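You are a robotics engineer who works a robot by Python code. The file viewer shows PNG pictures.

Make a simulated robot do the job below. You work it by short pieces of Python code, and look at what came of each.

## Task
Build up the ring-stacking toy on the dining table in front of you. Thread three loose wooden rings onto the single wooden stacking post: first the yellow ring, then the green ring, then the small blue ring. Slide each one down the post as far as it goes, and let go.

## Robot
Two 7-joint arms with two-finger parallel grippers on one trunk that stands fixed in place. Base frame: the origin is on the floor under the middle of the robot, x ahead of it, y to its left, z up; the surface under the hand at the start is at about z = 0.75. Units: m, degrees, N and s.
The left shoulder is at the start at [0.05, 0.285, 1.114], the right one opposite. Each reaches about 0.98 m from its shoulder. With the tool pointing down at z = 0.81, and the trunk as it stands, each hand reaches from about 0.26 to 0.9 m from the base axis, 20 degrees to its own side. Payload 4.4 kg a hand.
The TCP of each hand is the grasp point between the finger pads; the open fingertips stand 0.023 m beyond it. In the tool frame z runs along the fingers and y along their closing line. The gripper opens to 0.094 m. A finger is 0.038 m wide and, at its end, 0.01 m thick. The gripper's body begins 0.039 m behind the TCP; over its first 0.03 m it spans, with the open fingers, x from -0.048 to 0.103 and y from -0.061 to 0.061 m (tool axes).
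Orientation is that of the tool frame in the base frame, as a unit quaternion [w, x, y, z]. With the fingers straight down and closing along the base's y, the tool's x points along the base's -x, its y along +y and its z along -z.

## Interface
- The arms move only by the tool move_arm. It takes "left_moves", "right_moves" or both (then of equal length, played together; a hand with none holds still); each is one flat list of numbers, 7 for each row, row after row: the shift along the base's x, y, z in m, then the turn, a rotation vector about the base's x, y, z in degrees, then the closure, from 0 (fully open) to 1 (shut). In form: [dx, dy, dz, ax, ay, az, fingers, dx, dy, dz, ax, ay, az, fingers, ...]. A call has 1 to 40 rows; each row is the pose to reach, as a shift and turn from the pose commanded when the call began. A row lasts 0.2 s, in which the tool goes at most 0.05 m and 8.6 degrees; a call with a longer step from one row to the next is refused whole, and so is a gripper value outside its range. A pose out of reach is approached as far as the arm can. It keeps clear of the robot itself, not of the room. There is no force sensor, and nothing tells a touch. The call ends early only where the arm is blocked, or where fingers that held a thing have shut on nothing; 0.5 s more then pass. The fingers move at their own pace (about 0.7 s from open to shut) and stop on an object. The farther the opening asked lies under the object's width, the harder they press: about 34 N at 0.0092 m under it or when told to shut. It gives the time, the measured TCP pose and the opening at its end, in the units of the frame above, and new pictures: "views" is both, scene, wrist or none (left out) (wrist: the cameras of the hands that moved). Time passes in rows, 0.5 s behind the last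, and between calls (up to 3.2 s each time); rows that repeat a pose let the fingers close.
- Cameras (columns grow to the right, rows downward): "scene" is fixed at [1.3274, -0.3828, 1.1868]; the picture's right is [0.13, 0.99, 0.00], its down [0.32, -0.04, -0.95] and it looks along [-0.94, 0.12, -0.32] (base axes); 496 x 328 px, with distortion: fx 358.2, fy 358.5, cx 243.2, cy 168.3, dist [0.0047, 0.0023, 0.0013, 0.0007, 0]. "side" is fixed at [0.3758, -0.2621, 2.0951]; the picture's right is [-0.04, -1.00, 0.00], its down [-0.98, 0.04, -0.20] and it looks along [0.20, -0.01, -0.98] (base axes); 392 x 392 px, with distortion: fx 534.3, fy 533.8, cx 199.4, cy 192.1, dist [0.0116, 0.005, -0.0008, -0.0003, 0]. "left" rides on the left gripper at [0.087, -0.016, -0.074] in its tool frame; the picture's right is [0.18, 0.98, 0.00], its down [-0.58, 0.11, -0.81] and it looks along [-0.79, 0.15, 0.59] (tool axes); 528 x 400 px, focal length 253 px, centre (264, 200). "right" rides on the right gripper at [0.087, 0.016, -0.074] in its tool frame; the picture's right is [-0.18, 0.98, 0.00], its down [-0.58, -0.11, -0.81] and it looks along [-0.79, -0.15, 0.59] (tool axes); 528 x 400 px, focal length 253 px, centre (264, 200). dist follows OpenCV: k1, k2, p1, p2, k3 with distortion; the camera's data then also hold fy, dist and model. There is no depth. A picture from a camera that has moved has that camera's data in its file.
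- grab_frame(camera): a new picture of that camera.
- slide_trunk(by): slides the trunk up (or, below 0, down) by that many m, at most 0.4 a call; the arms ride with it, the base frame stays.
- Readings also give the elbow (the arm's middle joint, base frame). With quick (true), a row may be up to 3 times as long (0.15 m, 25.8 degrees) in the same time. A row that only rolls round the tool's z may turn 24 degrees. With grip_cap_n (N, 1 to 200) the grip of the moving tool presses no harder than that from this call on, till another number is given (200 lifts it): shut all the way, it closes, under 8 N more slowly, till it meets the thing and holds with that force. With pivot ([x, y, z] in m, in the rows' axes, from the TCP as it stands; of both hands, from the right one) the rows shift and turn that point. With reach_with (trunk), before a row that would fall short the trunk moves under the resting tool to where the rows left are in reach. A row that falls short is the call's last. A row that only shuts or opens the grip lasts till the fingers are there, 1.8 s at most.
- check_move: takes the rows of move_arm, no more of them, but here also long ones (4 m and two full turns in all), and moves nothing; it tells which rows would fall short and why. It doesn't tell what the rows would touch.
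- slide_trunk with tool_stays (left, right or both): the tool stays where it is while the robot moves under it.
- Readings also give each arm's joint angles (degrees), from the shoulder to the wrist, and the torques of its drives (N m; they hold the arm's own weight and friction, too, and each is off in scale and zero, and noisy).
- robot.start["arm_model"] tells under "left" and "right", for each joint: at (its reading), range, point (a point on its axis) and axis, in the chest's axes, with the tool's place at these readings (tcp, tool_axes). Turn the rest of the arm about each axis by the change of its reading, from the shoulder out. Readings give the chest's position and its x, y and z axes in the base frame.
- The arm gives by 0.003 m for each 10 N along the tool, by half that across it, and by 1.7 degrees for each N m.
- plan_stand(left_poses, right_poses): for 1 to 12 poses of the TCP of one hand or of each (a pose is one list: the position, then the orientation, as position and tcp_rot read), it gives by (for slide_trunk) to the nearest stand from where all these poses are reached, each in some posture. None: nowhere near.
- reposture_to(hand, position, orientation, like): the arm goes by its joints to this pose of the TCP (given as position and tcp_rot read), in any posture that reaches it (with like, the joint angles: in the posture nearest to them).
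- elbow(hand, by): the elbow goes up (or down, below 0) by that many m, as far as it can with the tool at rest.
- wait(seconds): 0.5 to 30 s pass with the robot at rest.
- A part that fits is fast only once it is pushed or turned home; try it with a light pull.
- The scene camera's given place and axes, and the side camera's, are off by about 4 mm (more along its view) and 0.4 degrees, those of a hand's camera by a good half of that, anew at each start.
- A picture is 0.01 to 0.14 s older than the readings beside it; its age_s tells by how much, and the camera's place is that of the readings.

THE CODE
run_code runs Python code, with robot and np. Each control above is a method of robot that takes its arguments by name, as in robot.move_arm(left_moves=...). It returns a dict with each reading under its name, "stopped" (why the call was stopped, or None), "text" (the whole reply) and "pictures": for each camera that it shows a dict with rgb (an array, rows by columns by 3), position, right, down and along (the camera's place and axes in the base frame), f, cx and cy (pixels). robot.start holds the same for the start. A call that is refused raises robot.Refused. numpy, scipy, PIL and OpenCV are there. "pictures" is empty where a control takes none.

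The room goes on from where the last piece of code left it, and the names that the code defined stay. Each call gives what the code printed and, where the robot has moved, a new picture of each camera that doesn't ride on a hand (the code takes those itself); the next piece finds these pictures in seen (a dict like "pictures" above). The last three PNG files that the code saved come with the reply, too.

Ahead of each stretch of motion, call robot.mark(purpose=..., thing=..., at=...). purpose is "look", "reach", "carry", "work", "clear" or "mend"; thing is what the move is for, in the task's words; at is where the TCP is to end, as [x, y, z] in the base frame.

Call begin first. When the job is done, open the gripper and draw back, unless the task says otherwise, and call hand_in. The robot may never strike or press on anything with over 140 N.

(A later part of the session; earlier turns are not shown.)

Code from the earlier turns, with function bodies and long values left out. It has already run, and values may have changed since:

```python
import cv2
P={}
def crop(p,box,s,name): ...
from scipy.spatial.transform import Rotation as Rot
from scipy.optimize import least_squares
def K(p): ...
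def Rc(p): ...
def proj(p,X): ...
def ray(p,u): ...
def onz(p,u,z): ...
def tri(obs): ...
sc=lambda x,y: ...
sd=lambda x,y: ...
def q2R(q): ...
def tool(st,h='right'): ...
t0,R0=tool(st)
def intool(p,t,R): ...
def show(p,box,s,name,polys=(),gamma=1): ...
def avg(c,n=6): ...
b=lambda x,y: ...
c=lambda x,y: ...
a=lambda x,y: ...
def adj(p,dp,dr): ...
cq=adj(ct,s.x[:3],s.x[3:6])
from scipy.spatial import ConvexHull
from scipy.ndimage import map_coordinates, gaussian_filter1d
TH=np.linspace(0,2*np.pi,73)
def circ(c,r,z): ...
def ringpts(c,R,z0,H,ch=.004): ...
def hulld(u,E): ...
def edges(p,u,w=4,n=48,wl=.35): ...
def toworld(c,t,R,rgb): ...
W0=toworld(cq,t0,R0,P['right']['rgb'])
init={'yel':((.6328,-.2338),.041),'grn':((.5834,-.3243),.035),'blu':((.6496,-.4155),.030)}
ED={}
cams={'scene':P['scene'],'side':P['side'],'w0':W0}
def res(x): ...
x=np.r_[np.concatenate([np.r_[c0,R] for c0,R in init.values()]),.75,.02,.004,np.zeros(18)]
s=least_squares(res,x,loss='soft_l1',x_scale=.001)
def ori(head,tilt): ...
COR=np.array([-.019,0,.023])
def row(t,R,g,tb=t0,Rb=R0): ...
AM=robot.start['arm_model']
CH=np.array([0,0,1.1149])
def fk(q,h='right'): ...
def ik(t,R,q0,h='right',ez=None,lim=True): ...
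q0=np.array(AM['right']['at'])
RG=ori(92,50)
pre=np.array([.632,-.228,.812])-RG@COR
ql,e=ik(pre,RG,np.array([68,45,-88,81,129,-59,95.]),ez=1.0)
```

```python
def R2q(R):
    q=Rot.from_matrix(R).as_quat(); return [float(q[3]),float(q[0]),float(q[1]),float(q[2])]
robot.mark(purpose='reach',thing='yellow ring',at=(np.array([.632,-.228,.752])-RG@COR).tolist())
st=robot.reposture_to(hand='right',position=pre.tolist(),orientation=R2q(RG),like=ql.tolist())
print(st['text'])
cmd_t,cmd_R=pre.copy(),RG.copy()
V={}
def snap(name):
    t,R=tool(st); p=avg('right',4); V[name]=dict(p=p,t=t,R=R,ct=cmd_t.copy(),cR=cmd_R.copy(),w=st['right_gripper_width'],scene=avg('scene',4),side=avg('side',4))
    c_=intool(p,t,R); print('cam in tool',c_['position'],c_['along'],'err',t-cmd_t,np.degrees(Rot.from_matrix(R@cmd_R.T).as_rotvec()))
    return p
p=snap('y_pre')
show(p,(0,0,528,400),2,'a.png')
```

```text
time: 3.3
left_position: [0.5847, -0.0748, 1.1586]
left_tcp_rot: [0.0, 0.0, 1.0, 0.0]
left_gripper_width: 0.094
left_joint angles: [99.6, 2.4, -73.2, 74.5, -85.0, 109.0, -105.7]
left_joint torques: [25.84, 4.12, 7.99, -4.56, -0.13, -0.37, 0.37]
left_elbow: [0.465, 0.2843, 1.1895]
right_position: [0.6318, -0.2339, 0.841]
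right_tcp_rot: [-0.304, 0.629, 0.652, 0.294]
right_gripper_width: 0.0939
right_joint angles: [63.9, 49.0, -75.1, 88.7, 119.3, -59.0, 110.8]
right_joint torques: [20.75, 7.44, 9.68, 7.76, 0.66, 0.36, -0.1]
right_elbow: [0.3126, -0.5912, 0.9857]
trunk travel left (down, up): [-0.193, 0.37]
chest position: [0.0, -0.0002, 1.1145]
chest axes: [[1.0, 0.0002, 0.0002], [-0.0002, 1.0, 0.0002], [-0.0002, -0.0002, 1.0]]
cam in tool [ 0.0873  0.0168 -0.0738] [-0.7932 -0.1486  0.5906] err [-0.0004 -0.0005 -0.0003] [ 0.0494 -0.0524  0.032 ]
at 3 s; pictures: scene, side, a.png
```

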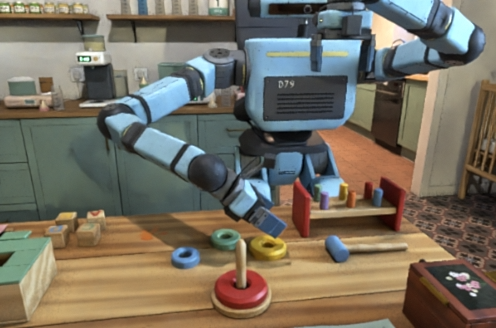

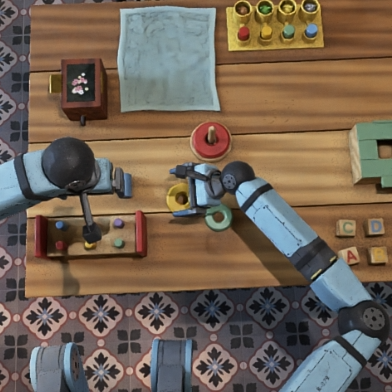

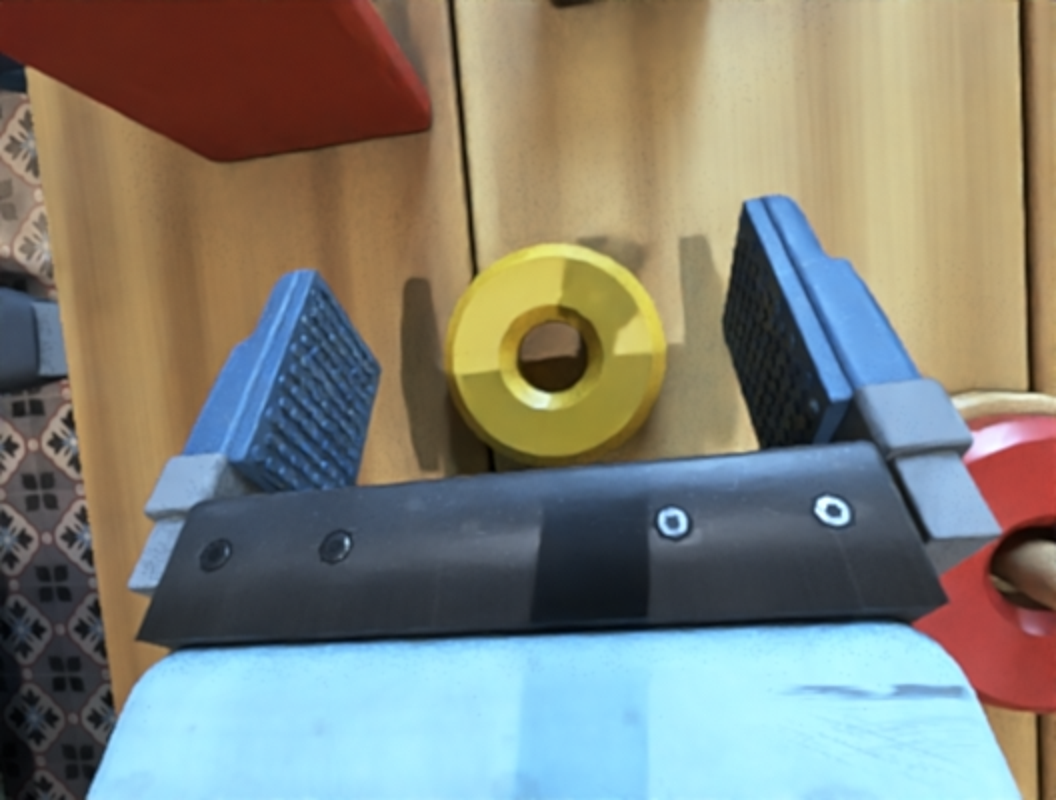

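```python
def wcam(name):
    v=V[name]; return toworld(cq,(v['t']+v['ct'])/2,v['cR'],v['p']['rgb'])
def padsW(t,R,g=.047): return [((np.array([[.019,y,-.028],[.019,y,.023],[-.019,y,.023],[-.019,y,-.028],[.019,y,-.028]])@R.T+t),(255,0,0)) for y in(-g,g)]
W1=wcam('y_pre')
x=np.array([.632,-.228,.04])
for w in(8,4,3):
    E=edges(W1,proj(W1,ringpts(x[:2],x[2],.75,.02)),w)
    s=least_squares(lambda x:hulld(proj(W1,ringpts(x[:2],x[2],.75,.02)),E),x,loss='soft_l1',f_scale=.4,x_scale=.001);x=s.x
print(x,s.fun.std()); ED['w1','yel']=E
G=(0,255,0)
show(W1,(170,90,390,260),5,'a.png',padsW(cmd_t,cmd_R)+[(circ(x,x[2],.766),G),(circ(x,.0145,.766),G),(circ(x,.0145,.754),(0,0,255))])
v=V['y_pre']
scn=adj(v['scene'],np.array([-.0035,.0019,-.0016]),np.array([.0007,-.0029,-.0125]))
show(scn,(200,175,310,275),9,'b.png')
show(scn,(200,175,310,275),9,'c.png',padsW(cmd_t,cmd_R,.057)+[(circ(x,x[2],.766),G),(circ(x,x[2],.754),G)])
```

```text
[ 0.6296 -0.2297  0.0412] 0.6010050466781541
at 3 s; pictures: a.png, b.png, c.png
```

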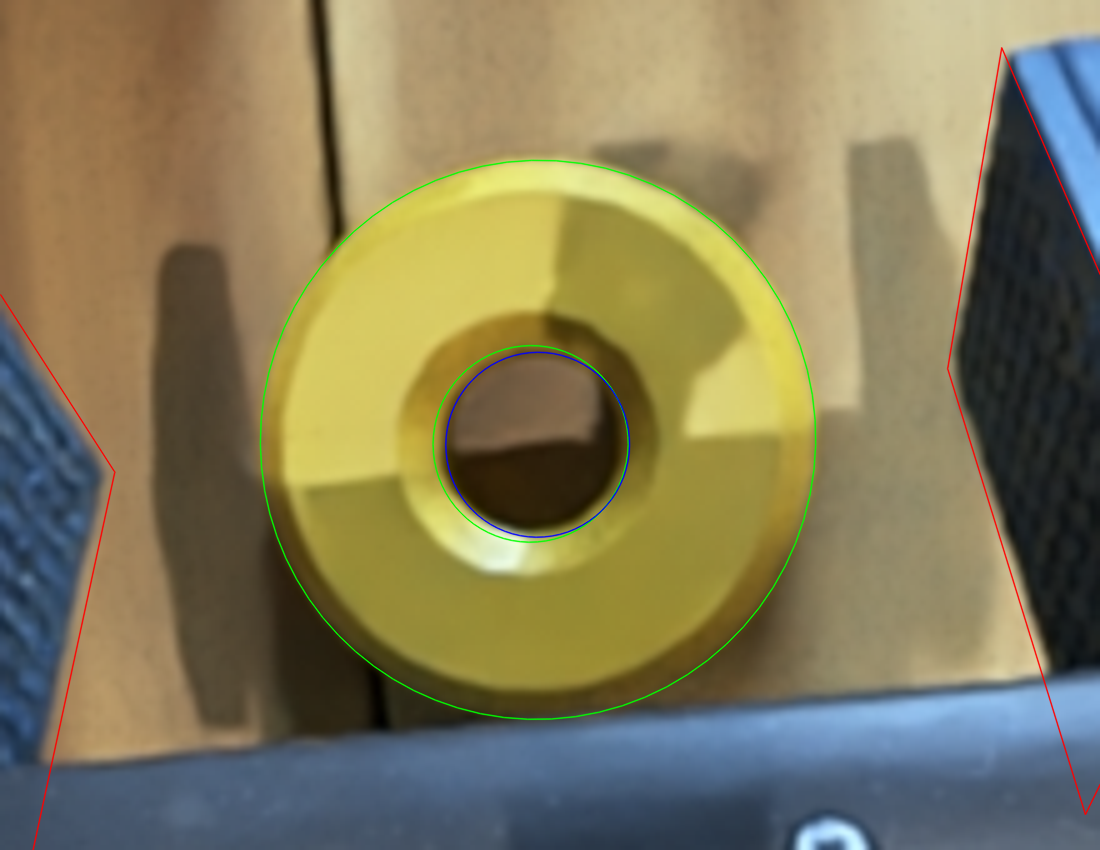

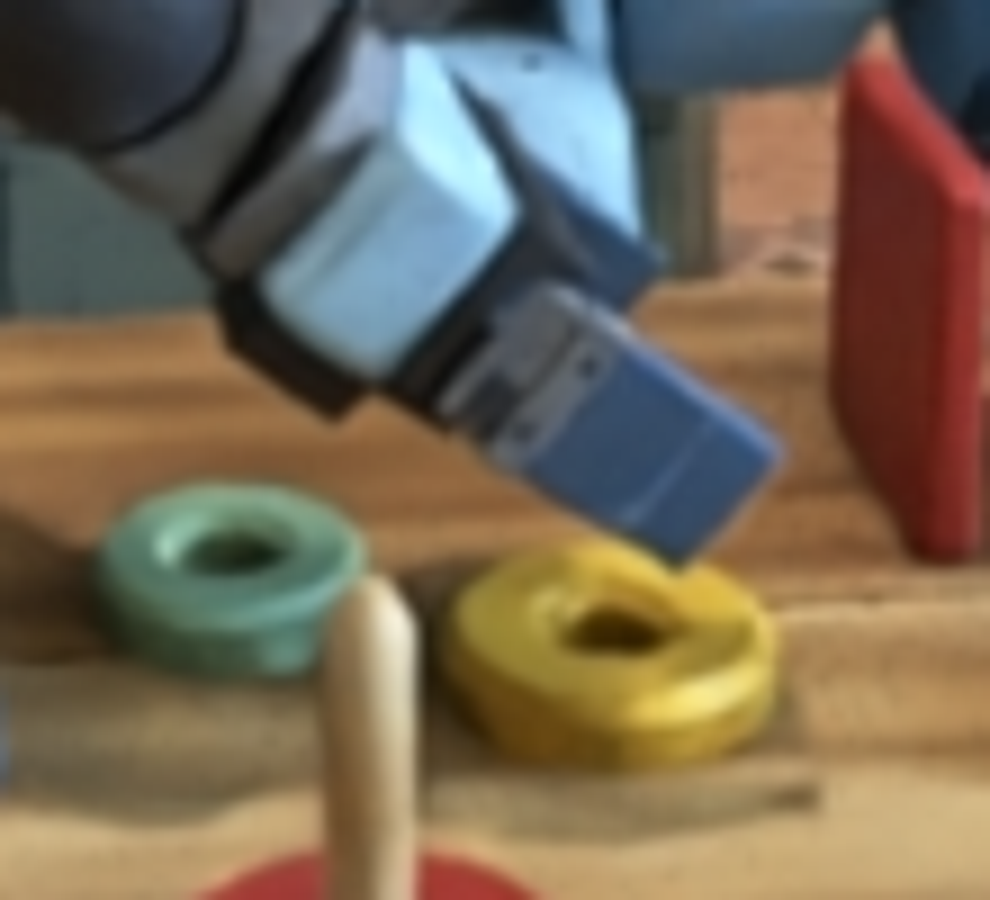

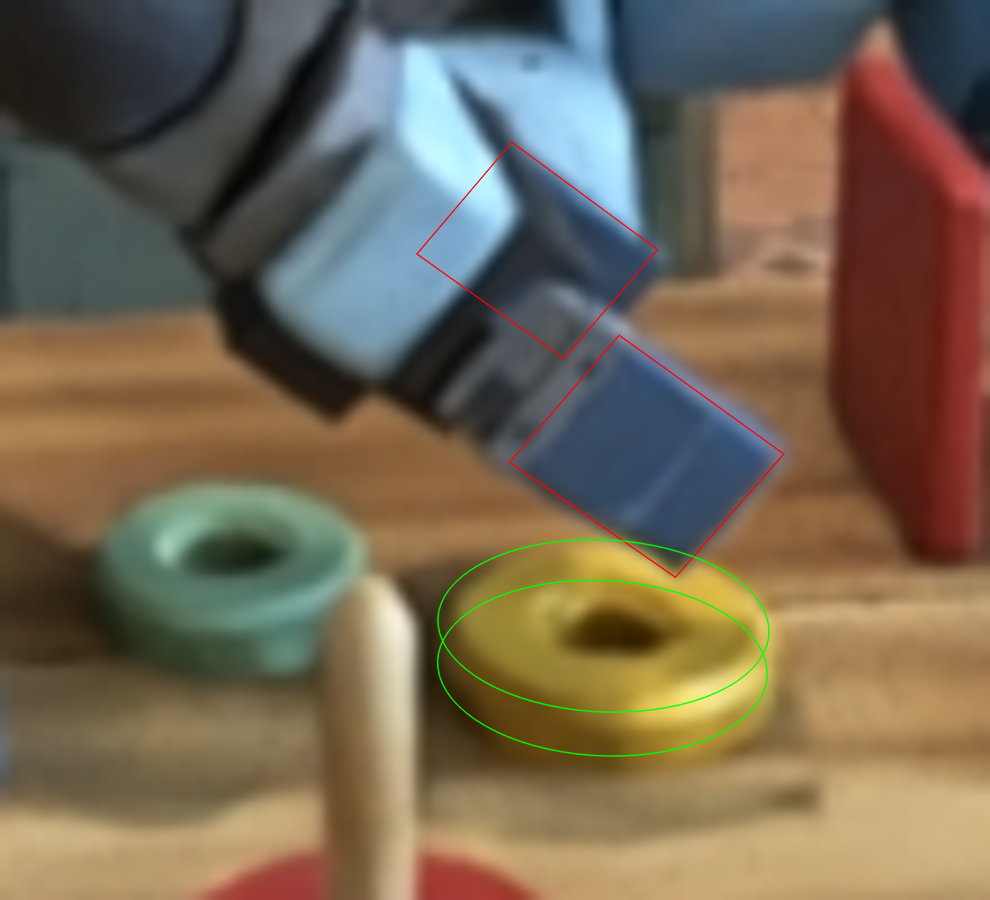

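```python
s9=lambda x,y:(200+x/9-.5,175+y/9-.5)
print(RG[:,1])
tp=(V['y_pre']['t']+pre)/2
FP=np.array([[-.0185,.057,.0225],[.0185,.057,.0225],[.0185,-.047,.0225]])@RG.T+tp; FU=np.array([s9(678,572),s9(784,457),s9(667,265)])
cams={'scene':P['scene'],'side':P['side'],'w0':W0,'w1':W1}
pri={'scene':(.004,.4),'side':(.004,.4),'w0':(.0015,.2),'w1':(.0007,.15)}
def res(x):
    o=[]
    for i,(cn,p) in enumerate(cams.items()):
        d=x[12+6*i:18+6*i]; q=adj(p,d[:3],d[3:]); sp,sr=pri[cn]
        o+= [d[:3]/sp,d[3:]/np.radians(sr)]
        if cn=='scene': o.append((proj(q,FP)-FU).ravel()/.4)
        for j,n in enumerate(init):
            if (cn,n) in ED:o.append(hulld(proj(q,ringpts(x[3*j:3*j+2],x[3*j+2],x[9],x[10],x[11])),ED[cn,n])/.7)
    o.append([(x[11]-.0045)/.0005])
    return np.concatenate(o)
x=np.r_[np.concatenate([np.r_[c0,R] for c0,R in init.values()]),.75,.02,.004,np.zeros(24)]
s=least_squares(res,x,loss='soft_l1',x_scale=.001); print(s.x[:12],s.x[12:].reshape(4,6)); print(np.sqrt(np.diag(np.linalg.inv(s.jac.T@s.jac)))[:12])
B=s.x.copy()
```

```text
[0.9994 0.0349 0.    ]
[ 0.6312 -0.2291  0.0397  0.5799 -0.3201  0.0353  0.6463 -0.412   0.03
  0.7466  0.0231  0.0047] [[-0.0038  0.002  -0.002  -0.0008 -0.0016 -0.0116]
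 [-0.0012 -0.0007  0.0042 -0.0004  0.0022  0.0006]
 [ 0.0002 -0.0008  0.0003  0.0017 -0.0012 -0.001 ]
 [ 0.0006  0.0005 -0.0075  0.0012 -0.0016 -0.0001]]
[0.0011 0.0007 0.0002 0.0011 0.0007 0.0002 0.0012 0.0008 0.0002 0.0012
 0.0009 0.0005]
at 3 s; pictures: none, as the robot has not moved
```

```python
def play(pts,gs,Rs=None,**kw):
    """pts: TCP positions"""
    global st,cmd_t,cmd_R
    n=len(pts); Rs=Rs or [cmd_R]*n; gs=np.broadcast_to(gs,n)
    rows=[row(np.array(t),R,g,cmd_t,cmd_R) for t,R,g in zip(pts,Rs,gs)]
    st=robot.move_arm(right_moves=[float(v) for r_ in rows for v in r_],**kw)
    cmd_t,cmd_R=np.array(pts[-1]),Rs[-1]
    print('stopped',st['stopped'],'t',st['time'],'pos',st['right_position'],'cmd',cmd_t,'w',st['right_gripper_width'],'q',st['right_joint angles'],'tau',st['right_joint torques'])
def line(a_,b_,n):
    s=np.linspace(0,1,n+1)[1:]; s=s*s*(3-2*s); return [a_+(b_-a_)*k for k in s]
tcp=lambda c,R=RG:np.array(c)-R@COR
goal=tcp([.6302,-.2295,.752])
robot.mark(purpose='reach',thing='yellow ring',at=goal.tolist())
play(line(cmd_t,goal,5),0)
p=snap('y_at'); W2=wcam('y_at')
x=np.array([.632,-.228,.04])
for w in(8,4,3):
    E=edges(W2,proj(W2,ringpts(x[:2],x[2],.75,.02)),w); E=E[E[:,1]<228]
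    s=least_squares(lambda x:hulld(proj(W2,ringpts(x[:2],x[2],.75,.02)),E),x,loss='soft_l1',f_scale=.4,x_scale=.001);x=s.x
print(x,s.fun.std())
show(W2,(170,90,390,260),5,'a.png',padsW(cmd_t,cmd_R)+[(circ(x,x[2],.766),G),(circ(x,.0187,.77),G),(circ(x,.014,.754),(0,0,255))])
show(V['y_at']['scene'],(200,190,310,290),9,'b.png')
```

```text
stopped None t 4.7 pos [0.6286, -0.2333, 0.7798] cmd [ 0.6304 -0.2349  0.7813] w 0.0939 q [58.7, 47.1, -75.1, 85.1, 118.4, -56.7, 105.7] tau [20.04, 9.27, 9.57, 7.27, 0.61, 0.19, -0.16]
cam in tool [ 0.0878  0.0176 -0.0737] [-0.7918 -0.1474  0.5928] err [-0.0018  0.0016 -0.0015] [ 0.0494 -0.0524  0.032 ]
[ 0.6312 -0.2292  0.0398] 1.1033107383810545
at 5 s; pictures: scene, side, a.png, b.png
```

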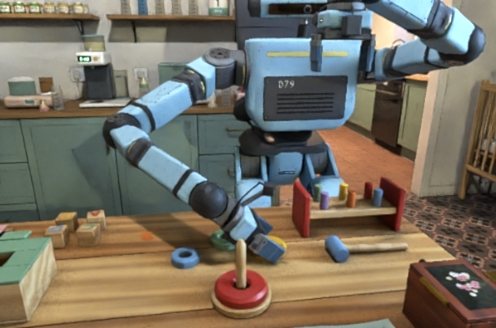

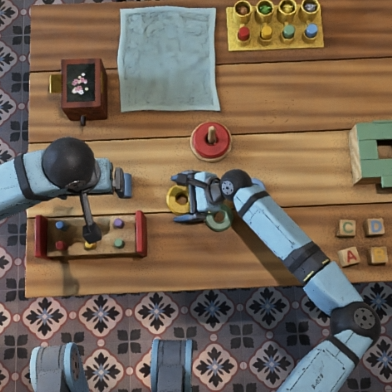

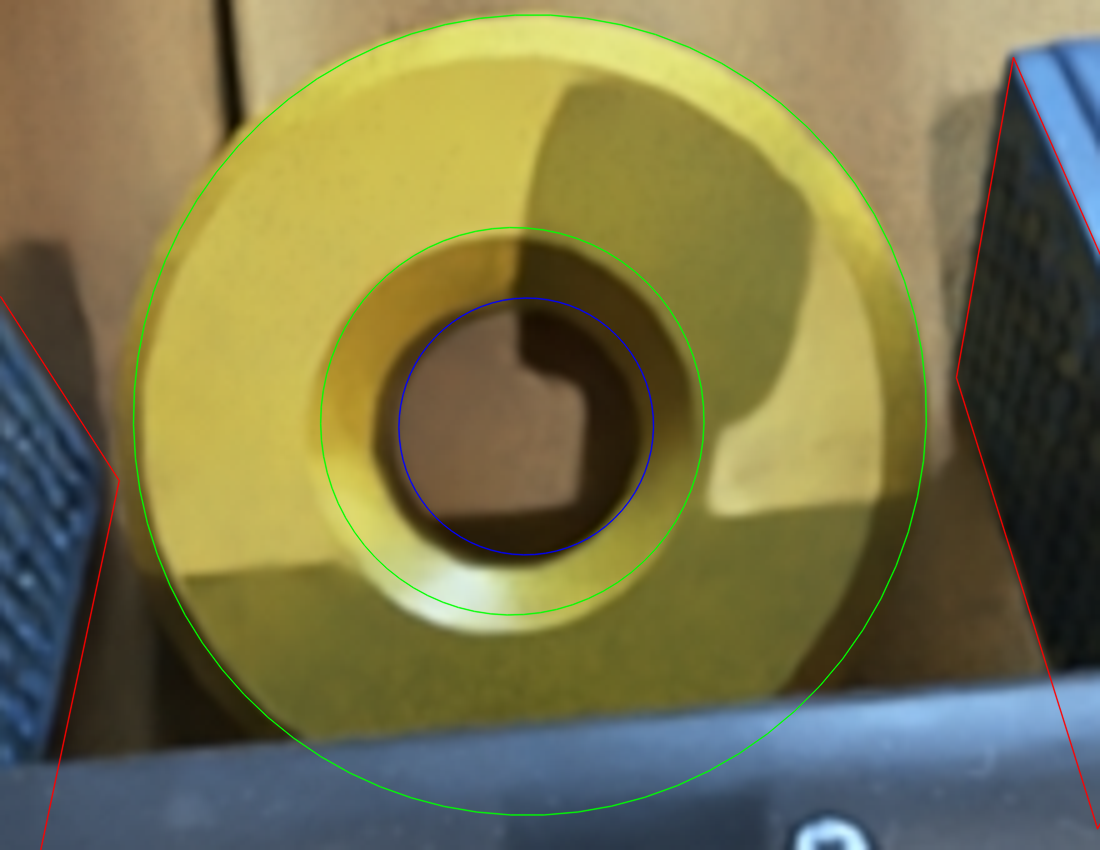

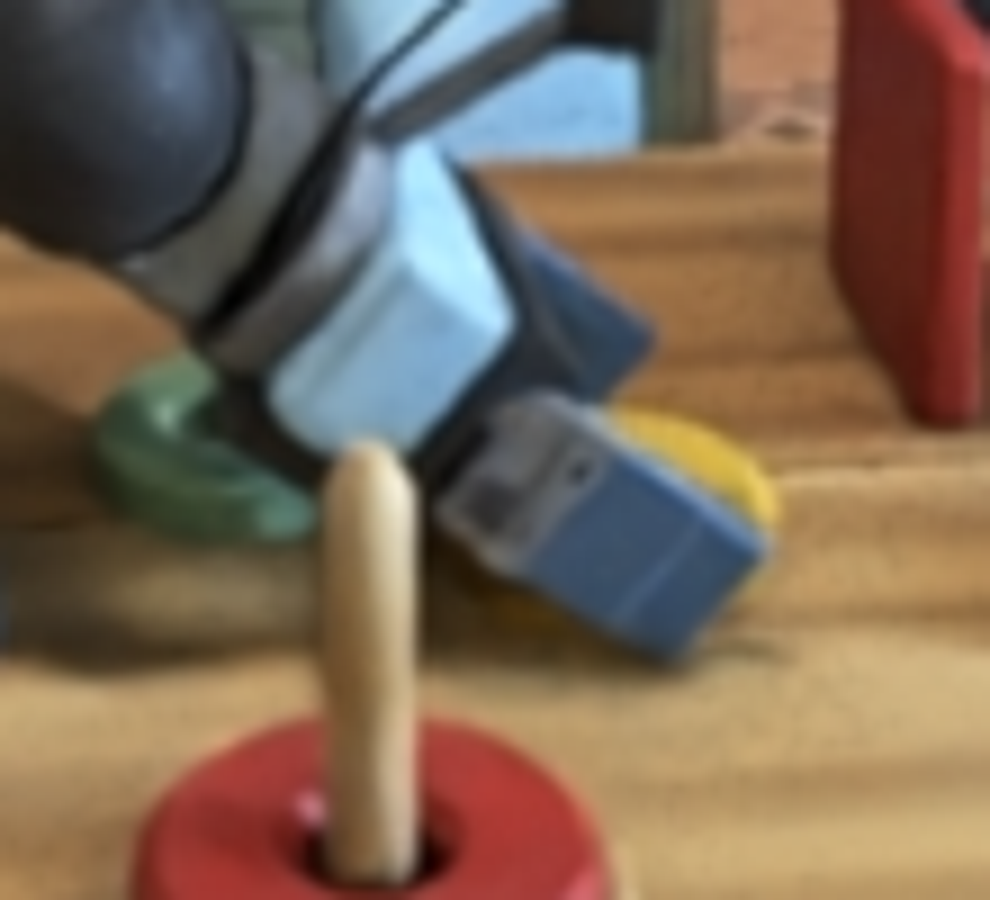

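```python
play([cmd_t],1)
p=snap('y_grip')
SC=adj(P['scene'],B[12:15],B[15:18]); SD=adj(P['side'],B[18:21],B[21:24])
l7=lambda x,y:(70+x/7-.5,y/7-.5)
print('tip',tri([(SC,sc(548,173)),(SD,sd(432,158))]))
print('tip',tri([(SC,sc(548,173)),(SD,sd(432,158)),(P['left'],l7(205,740))]))
print('red',tri([(SC,sc(548,440)),(SD,sd(432,238))]))
print('red',tri([(SC,sc(548,440)),(SD,sd(432,238)),(P['left'],l7(323,535))]))
def held(name): 
    v=V[name]; return toworld(cq,v['ct'],v['cR'],v['p']['rgb'])
Wg=held('y_grip'); cc=cmd_t+RG@COR
show(Wg,(170,90,390,260),5,'a.png',padsW(cmd_t,cmd_R,st['right_gripper_width']/2)+[(circ(cc,.041,.766),G),(circ(cc,.0187,.77),G),(circ(cc,.0135,.754),(0,0,255))])
```

```text
stopped None t 5.7 pos [0.6286, -0.2334, 0.7795] cmd [ 0.6304 -0.2349  0.7813] w 0.0851 q [58.7, 47.1, -75.1, 85.1, 118.3, -56.7, 105.6] tau [20.75, 9.8, 9.29, 7.63, 0.86, 0.14, -0.14]
cam in tool [ 0.0878  0.0177 -0.0736] [-0.7918 -0.1484  0.5926] err [-0.0018  0.0015 -0.0018] [ 0.0171 -0.1655 -0.1111]
tip (array([ 0.7806, -0.3093,  0.8717]), [array([-0.1, -0. ]), array([-0.1, -0. ])])
tip (array([ 0.7804, -0.3088,  0.871 ]), [array([0.1, 0.3]), array([-0.3,  0.1]), array([-0.7,  0.1])])
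red (array([ 0.7801, -0.3104,  0.7807]), [array([-0.6, -0. ]), array([-0.4, -0. ])])
red (array([ 0.78  , -0.3108,  0.7811]), [array([-0.9, -0.2]), array([-0.3, -0.1]), array([0.5, 0.1])])
at 6 s; pictures: scene, side, a.png
```

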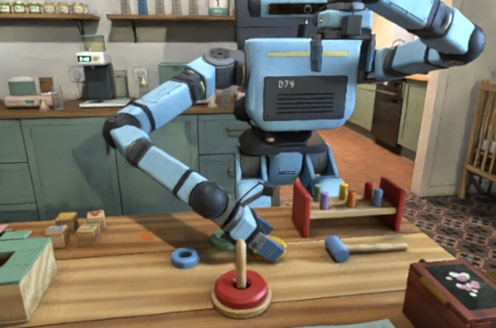

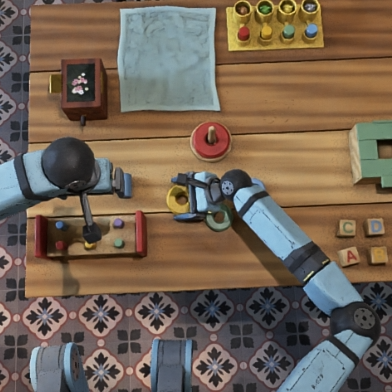

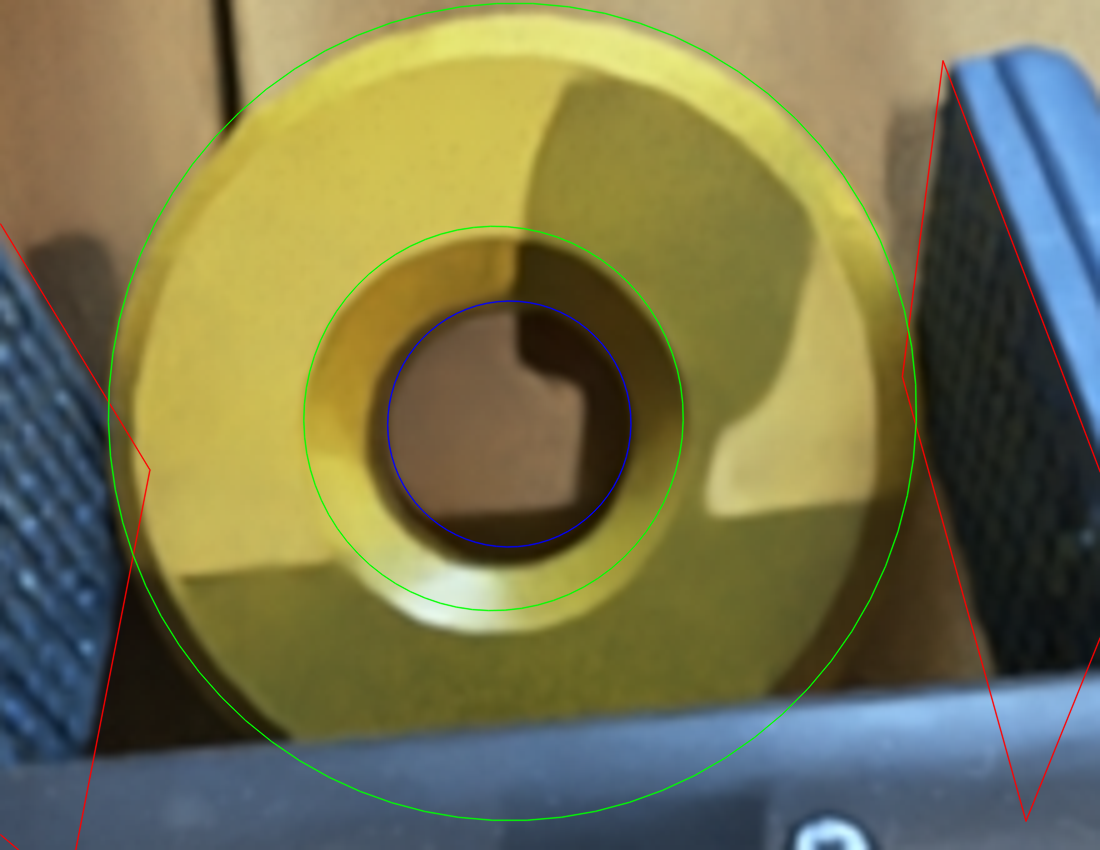

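```python
show(SC,(205,232,280,324),11,'a.png')
pc=np.array([.7803,-.3093])
show(SC,(205,232,280,324),11,'b.png',[(circ(pc,.056,.748),G),(circ(pc,.056,.760),G),(circ(pc,.048,.765),(0,255,255)),(circ(pc,.048,.776),(0,255,255)),(circ(pc,.0437,.781),(255,255,0)),(circ(pc,.0195,.781),(255,255,0)),(circ(pc,.009,.86),(255,0,0))])
show(SC,(165,222,293,275),11,'c.png')
```

```text
at 6 s; pictures: a.png, b.png, c.png
```

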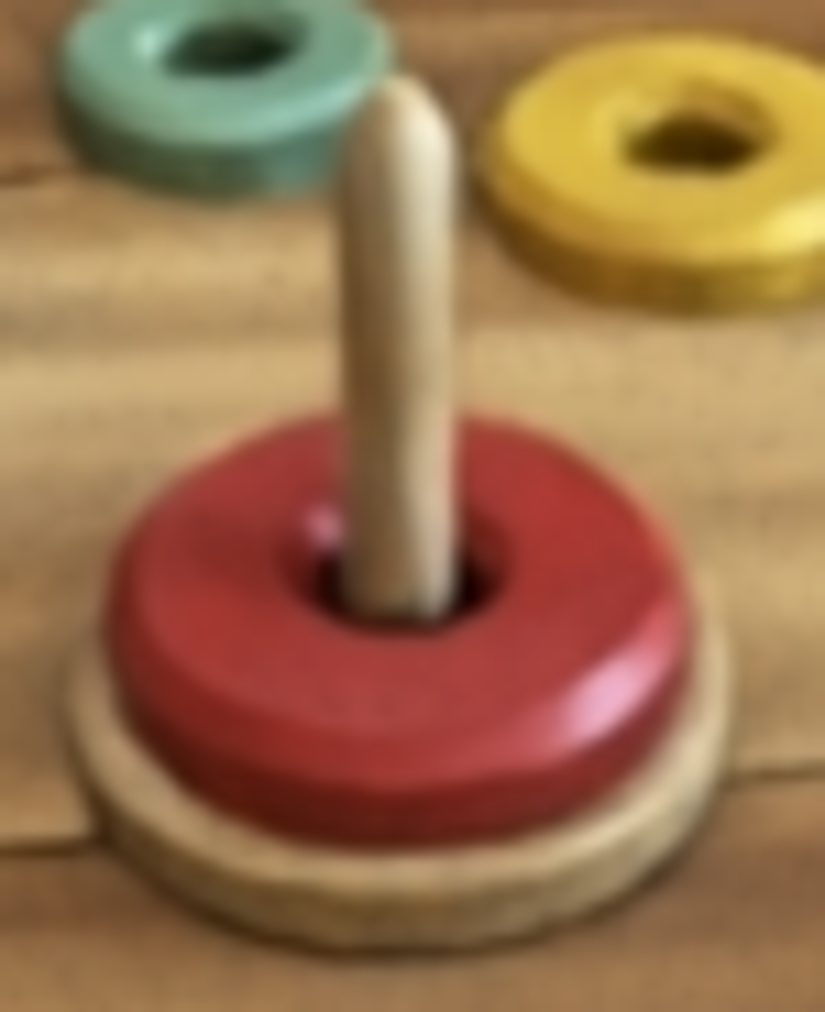

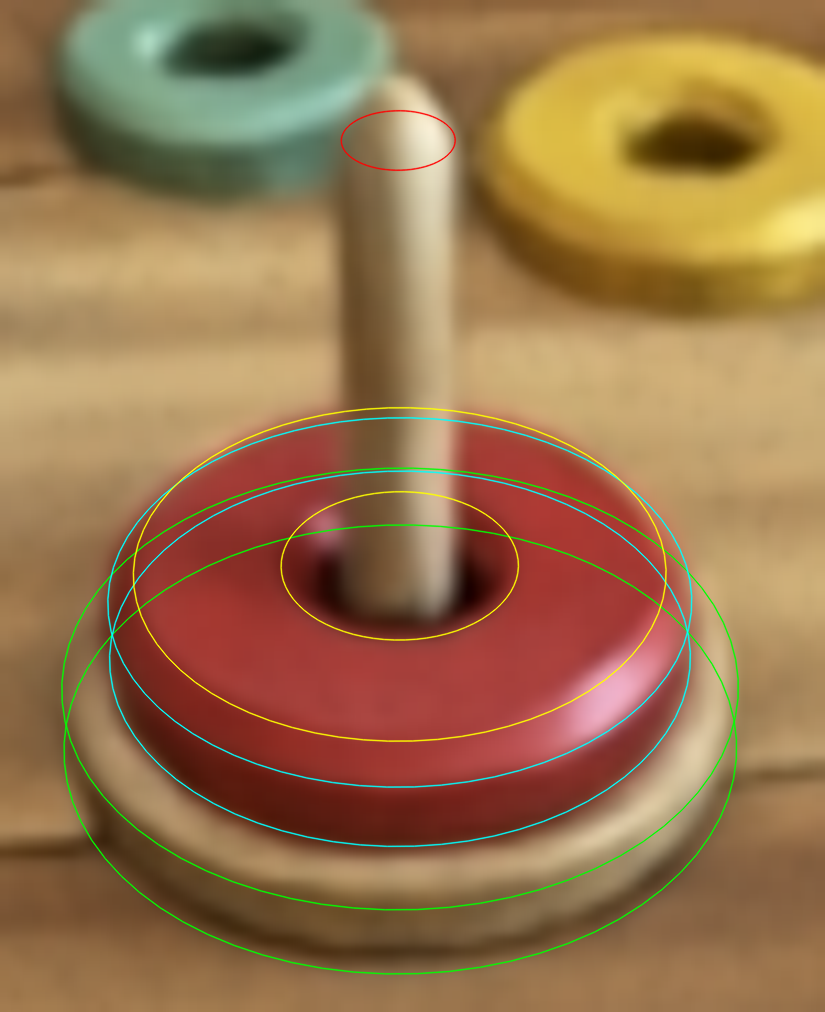

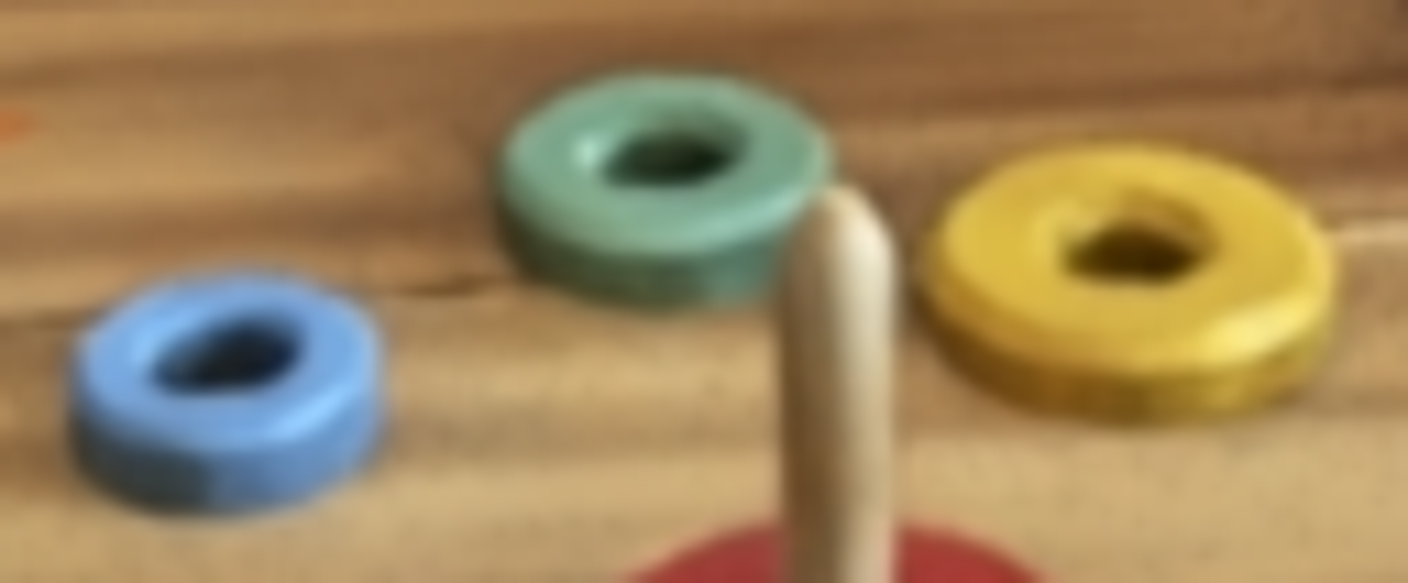

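```python
from math import comb
def bez(C,n):
    C=np.array(C,float);k=len(C)-1;u=np.linspace(0,1,400)
    X=sum(comb(k,i)*(u**i*(1-u)**(k-i))[:,None]*C[i] for i in range(k+1))
    L=np.r_[0,np.cumsum(np.linalg.norm(np.diff(X,axis=0),axis=1))]
    s=np.linspace(0,1,n+1)[1:]; s=s*s*(3-2*s)*L[-1]
    return [np.array([np.interp(q,L,X[:,j]) for j in range(3)]) for q in s]
c0=cmd_t+RG@COR; c1=np.array([.7803,-.3082,.889])
path=bez([c0,c0+[0,0,.13],[.66,-.25,.93],c1],10)
print(np.array(path))
rows=[float(v) for c_ in path+[np.r_[c1[:2],.783]] for v in row(tcp(c_),RG,1,cmd_t,cmd_R)]
ck=robot.check_move(right_moves=rows)['text']; print(ck)
if all(c_[2]>.886 for c_ in path if c_[0]>.70) and 'would fall short' not in ck:
    robot.mark(purpose='carry',thing='yellow ring',at=tcp(np.r_[c1[:2],.784]).tolist())
    play([tcp(c_) for c_ in path],1)
    p=snap('y_over'); Wg=held('y_over'); cc=cmd_t+RG@COR
    show(Wg,(170,90,390,260),5,'a.png',[(circ(pc,.009,.86),(255,0,0)),(circ(pc,.001,.872),(255,0,0))])
    show(adj(V['y_over']['scene'],B[12:15],B[15:18]),(185,175,295,285),9,'b.png')
```

```text
[[ 0.6302 -0.2295  0.7599]
 [ 0.6308 -0.2299  0.7813]
 [ 0.6333 -0.2315  0.8127]
 [ 0.6409 -0.2361  0.8499]
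 [ 0.6601 -0.247   0.8846]
 [ 0.6931 -0.2646  0.9018]
 [ 0.7271 -0.282   0.9022]
 [ 0.7549 -0.2958  0.8967]
 [ 0.7735 -0.3049  0.8913]
 [ 0.7803 -0.3082  0.889 ]]
every row is in reach
stopped None t 8.2 pos [0.7804, -0.3115, 0.9188] cmd [ 0.7805 -0.3136  0.9183] w 0.0851 q [74.9, 35.6, -71.2, 51.6, 123.7, -80.7, 97.7] tau [25.91, 5.73, 7.68, 6.41, 0.86, 0.19, -0.07]
cam in tool [ 0.087   0.0161 -0.0733] [-0.792  -0.1507  0.5915] err [-0.0001  0.0021  0.0005] [ 0.0171 -0.1655 -0.1111]
at 8 s; pictures: scene, side, a.png, b.png
```

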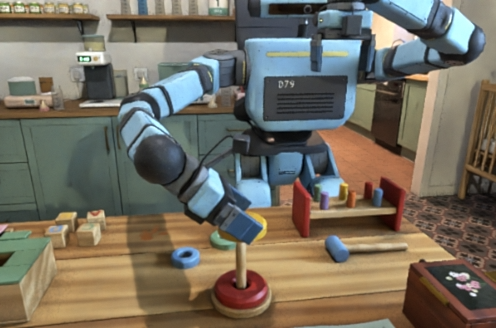

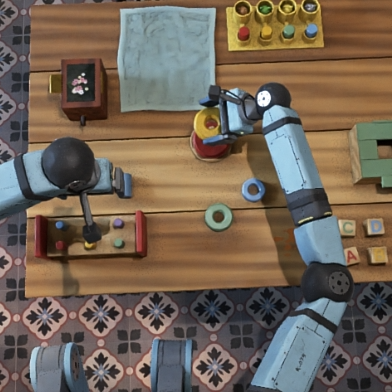

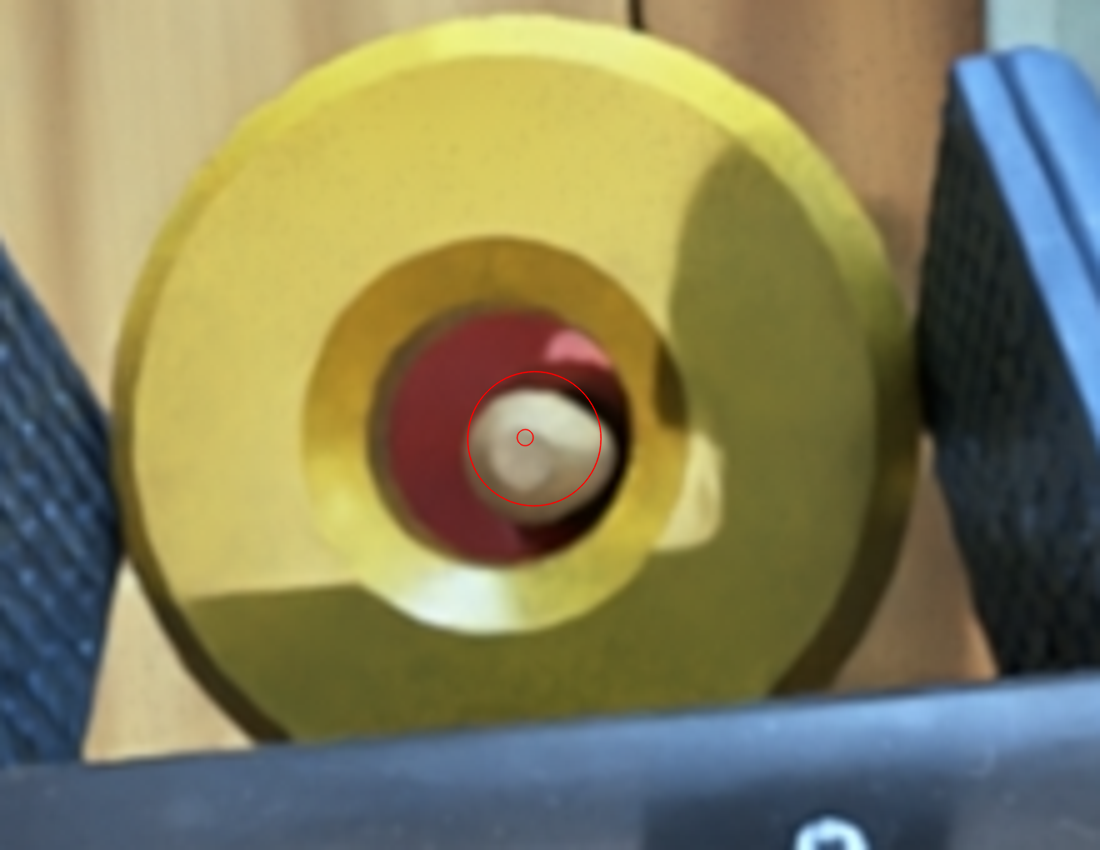

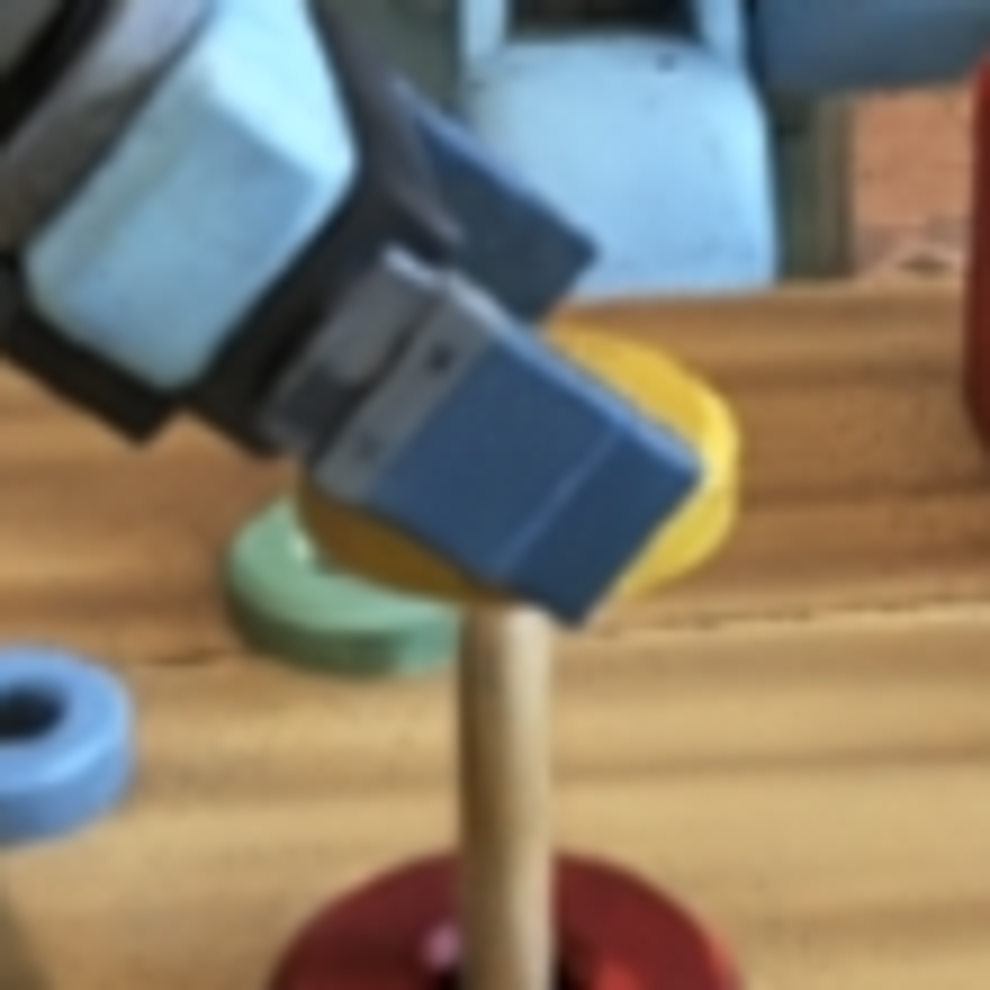

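```python
w5=lambda x,y:(170+x/5-.5,90+y/5-.5)
tip=onz(Wg,w5(523,458),.872); hole=onz(Wg,w5(497,435),cc[2]+.017); print(tip,hole,cc)
d=(tip-hole)[:2]; post=tip[:2].copy()
c0=cmd_t+RG@COR; c1=np.r_[c0[:2]+d,.784]
path=line(c0,c1,9)
for i,c_ in enumerate(path): c_[:2]=c0[:2]+d*min(1,(i+1)/2)
robot.mark(purpose='carry',thing='yellow ring',at=tcp(c1).tolist())
play([tcp(c_) for c_ in path],1)
p=snap('y_down'); Wg=held('y_down')
show(Wg,(120,50,440,290),3,'a.png')
show(V['y_down']['scene'],(185,215,295,325),9,'b.png')
show(avg('left'),(60,10,190,140),7,'c.png')
```

```text
[ 0.7799 -0.3119  0.872 ] [ 0.7808 -0.3097  0.906 ] [ 0.7803 -0.3082  0.889 ]
stopped None t 10.3 pos [0.7776, -0.3147, 0.8132] cmd [ 0.7795 -0.3158  0.8133] w 0.0851 q [67.9, 32.3, -71.3, 44.8, 123.2, -77.7, 88.9] tau [26.62, 6.9, 6.76, 7.23, 0.95, -0.1, -0.15]
cam in tool [ 0.088   0.0161 -0.0731] [-0.7921 -0.1486  0.5921] err [-0.0019  0.0011 -0.0001] [-0.0576 -0.0934 -0.0763]
at 10 s; pictures: scene, side, a.png, b.png, c.png
```

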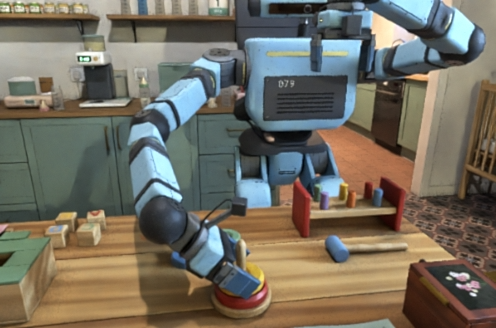

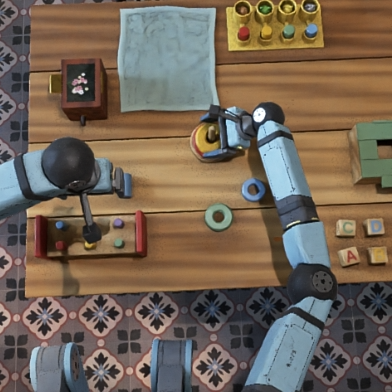

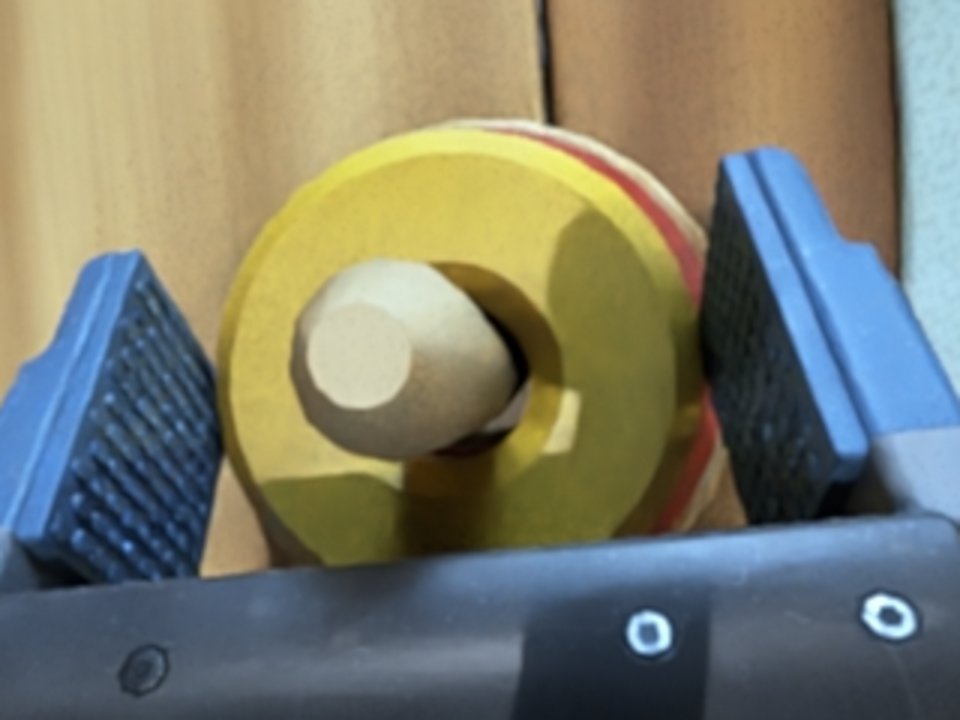

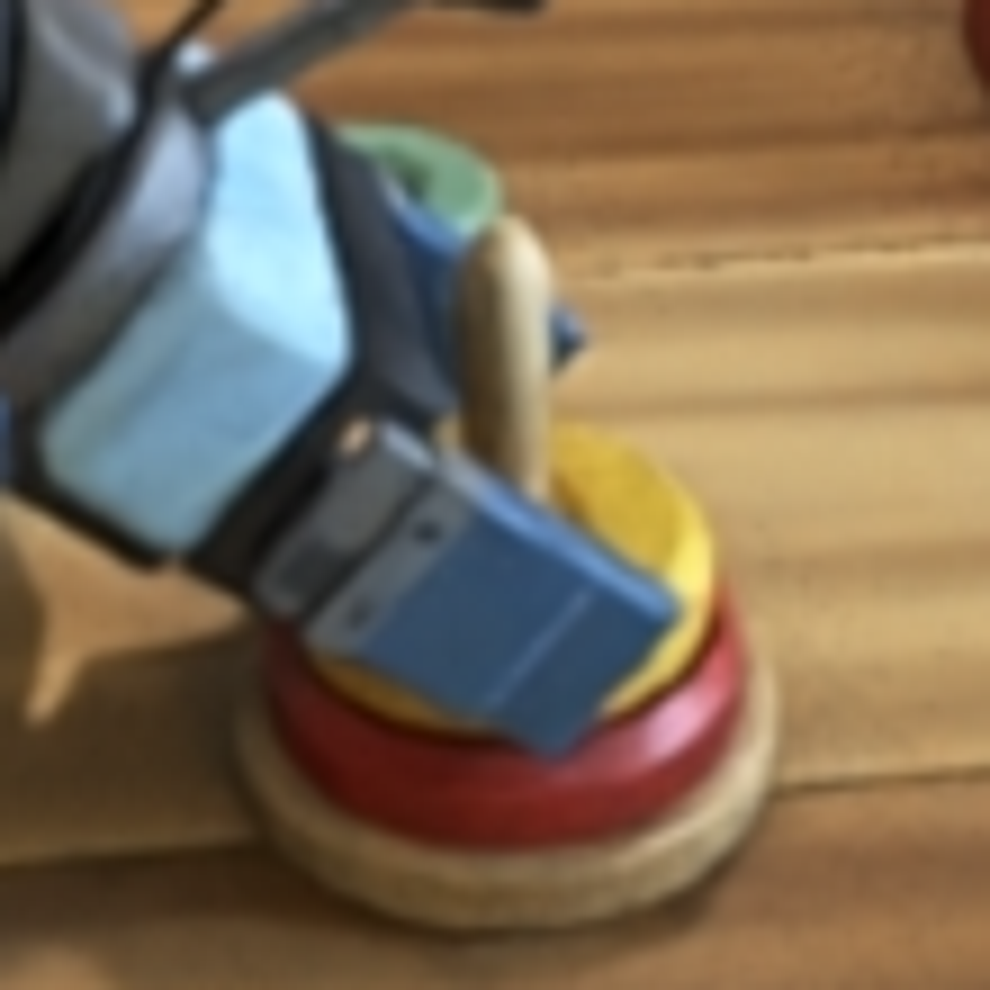

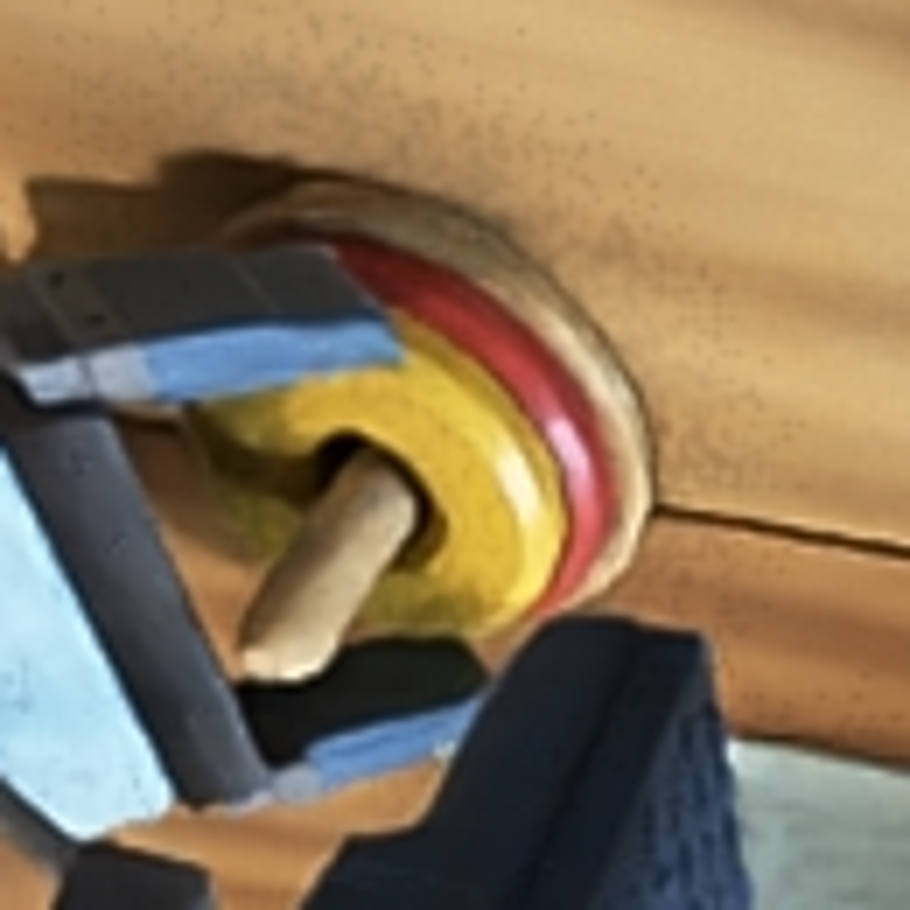

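```python
def boxpts(x,y,z,d=.004):
    g=np.meshgrid(*[np.linspace(a_,b_,int(abs(b_-a_)/d)+2) for a_,b_ in(x,y,z)]); return np.stack([k.ravel() for k in g],1)
def handpts(w=.094):
    return np.vstack([boxpts((-.019,.019),(s*w/2,s*(w/2+.014)),(-.06,.023)) for s in(-1,1)]+[boxpts((-.025,.025),(-.052,.052),(-.1,-.039)),boxpts((-.048,-.025),(-.018,.018),(-.09,-.045))])
def cyl_d(X,c,r,top):
    a_=np.linalg.norm(X[:,:2]-c,axis=1)-r; b_=X[:,2]-top
    return np.where((a_>0)&(b_>0),np.hypot(a_,b_),np.maximum(a_,b_)).min()
def clearance(path,obs,w=.094):
    H=handpts(w)@RG.T; out={}
    pp=[a_+(b_-a_)*s for a_,b_ in zip(path[:-1],path[1:]) for s in np.linspace(0,1,5)]
    for n,o in obs.items(): out[n]=round(float(min(cyl_d(H+tcp(c_),*o) for c_ in pp)),4)
    return out
grn=np.array([.5797,-.3218]); blu=np.array([.6461,-.4137])
c0=cmd_t+RG@COR; c1=c0+[.002,-.06,.045]
p1=line(c0,c1,4)
c2=np.r_[grn+[0,.001],.752]
p2=bez([c1,c1+[-.12,0,.01],c2+[0,0,.11],c2],10)
obs={'post':(post,.009,.872),'yel':(post,.0425,.802),'grn':(grn,.037,.77),'blu':(blu,.031,.77)}
k1,k2=clearance([c0]+p1,obs),clearance([c1]+p2,obs); print(k1,k2)
if min(k1.values())>.003 and min(k2.values())>.007:
    robot.mark(purpose='clear',thing='yellow ring',at=tcp(c1).tolist())
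    play([cmd_t]+[tcp(c_) for c_ in p1],0)
    robot.mark(purpose='reach',thing='green ring',at=tcp(c2).tolist())
    play([tcp(c_) for c_ in p2],0)
    p=snap('g_at'); Wg=held('g_at'); cc=cmd_t+RG@COR
    show(Wg,(170,90,390,260),5,'a.png',[(circ(cc,.036,.766),(255,0,0)),(circ(cc,.0187,.77),(255,0,0))])
    show(V['g_at']['scene'],(165,195,295,325),7,'b.png')
```

```text
{'post': 0.0088, 'yel': 0.004, 'grn': 0.1029, 'blu': 0.078} {'post': 0.0181, 'yel': 0.0334, 'grn': 0.0089, 'blu': 0.0197}
stopped None t 12.2 pos [0.7819, -0.3756, 0.8588] cmd [ 0.7815 -0.3758  0.8583] w 0.0939 q [71.9, 35.3, -71.5, 41.4, 124.8, -84.2, 87.0] tau [25.59, 6.63, 6.74, 6.7, 0.9, -0.24, -0.19]
stopped None t 14.6 pos [0.578, -0.3277, 0.7827] cmd [ 0.5799 -0.3262  0.7813] w 0.0939 q [54.9, 59.4, -73.4, 91.2, 123.5, -58.9, 98.4] tau [18.16, 13.95, 9.14, 6.44, 0.76, 0.0, -0.13]
cam in tool [ 0.0876  0.0171 -0.0745] [-0.7926 -0.1487  0.5913] err [-0.0019 -0.0015  0.0014] [ 0.1241 -0.1245 -0.0028]
at 15 s; pictures: scene, side, a.png, b.png
```

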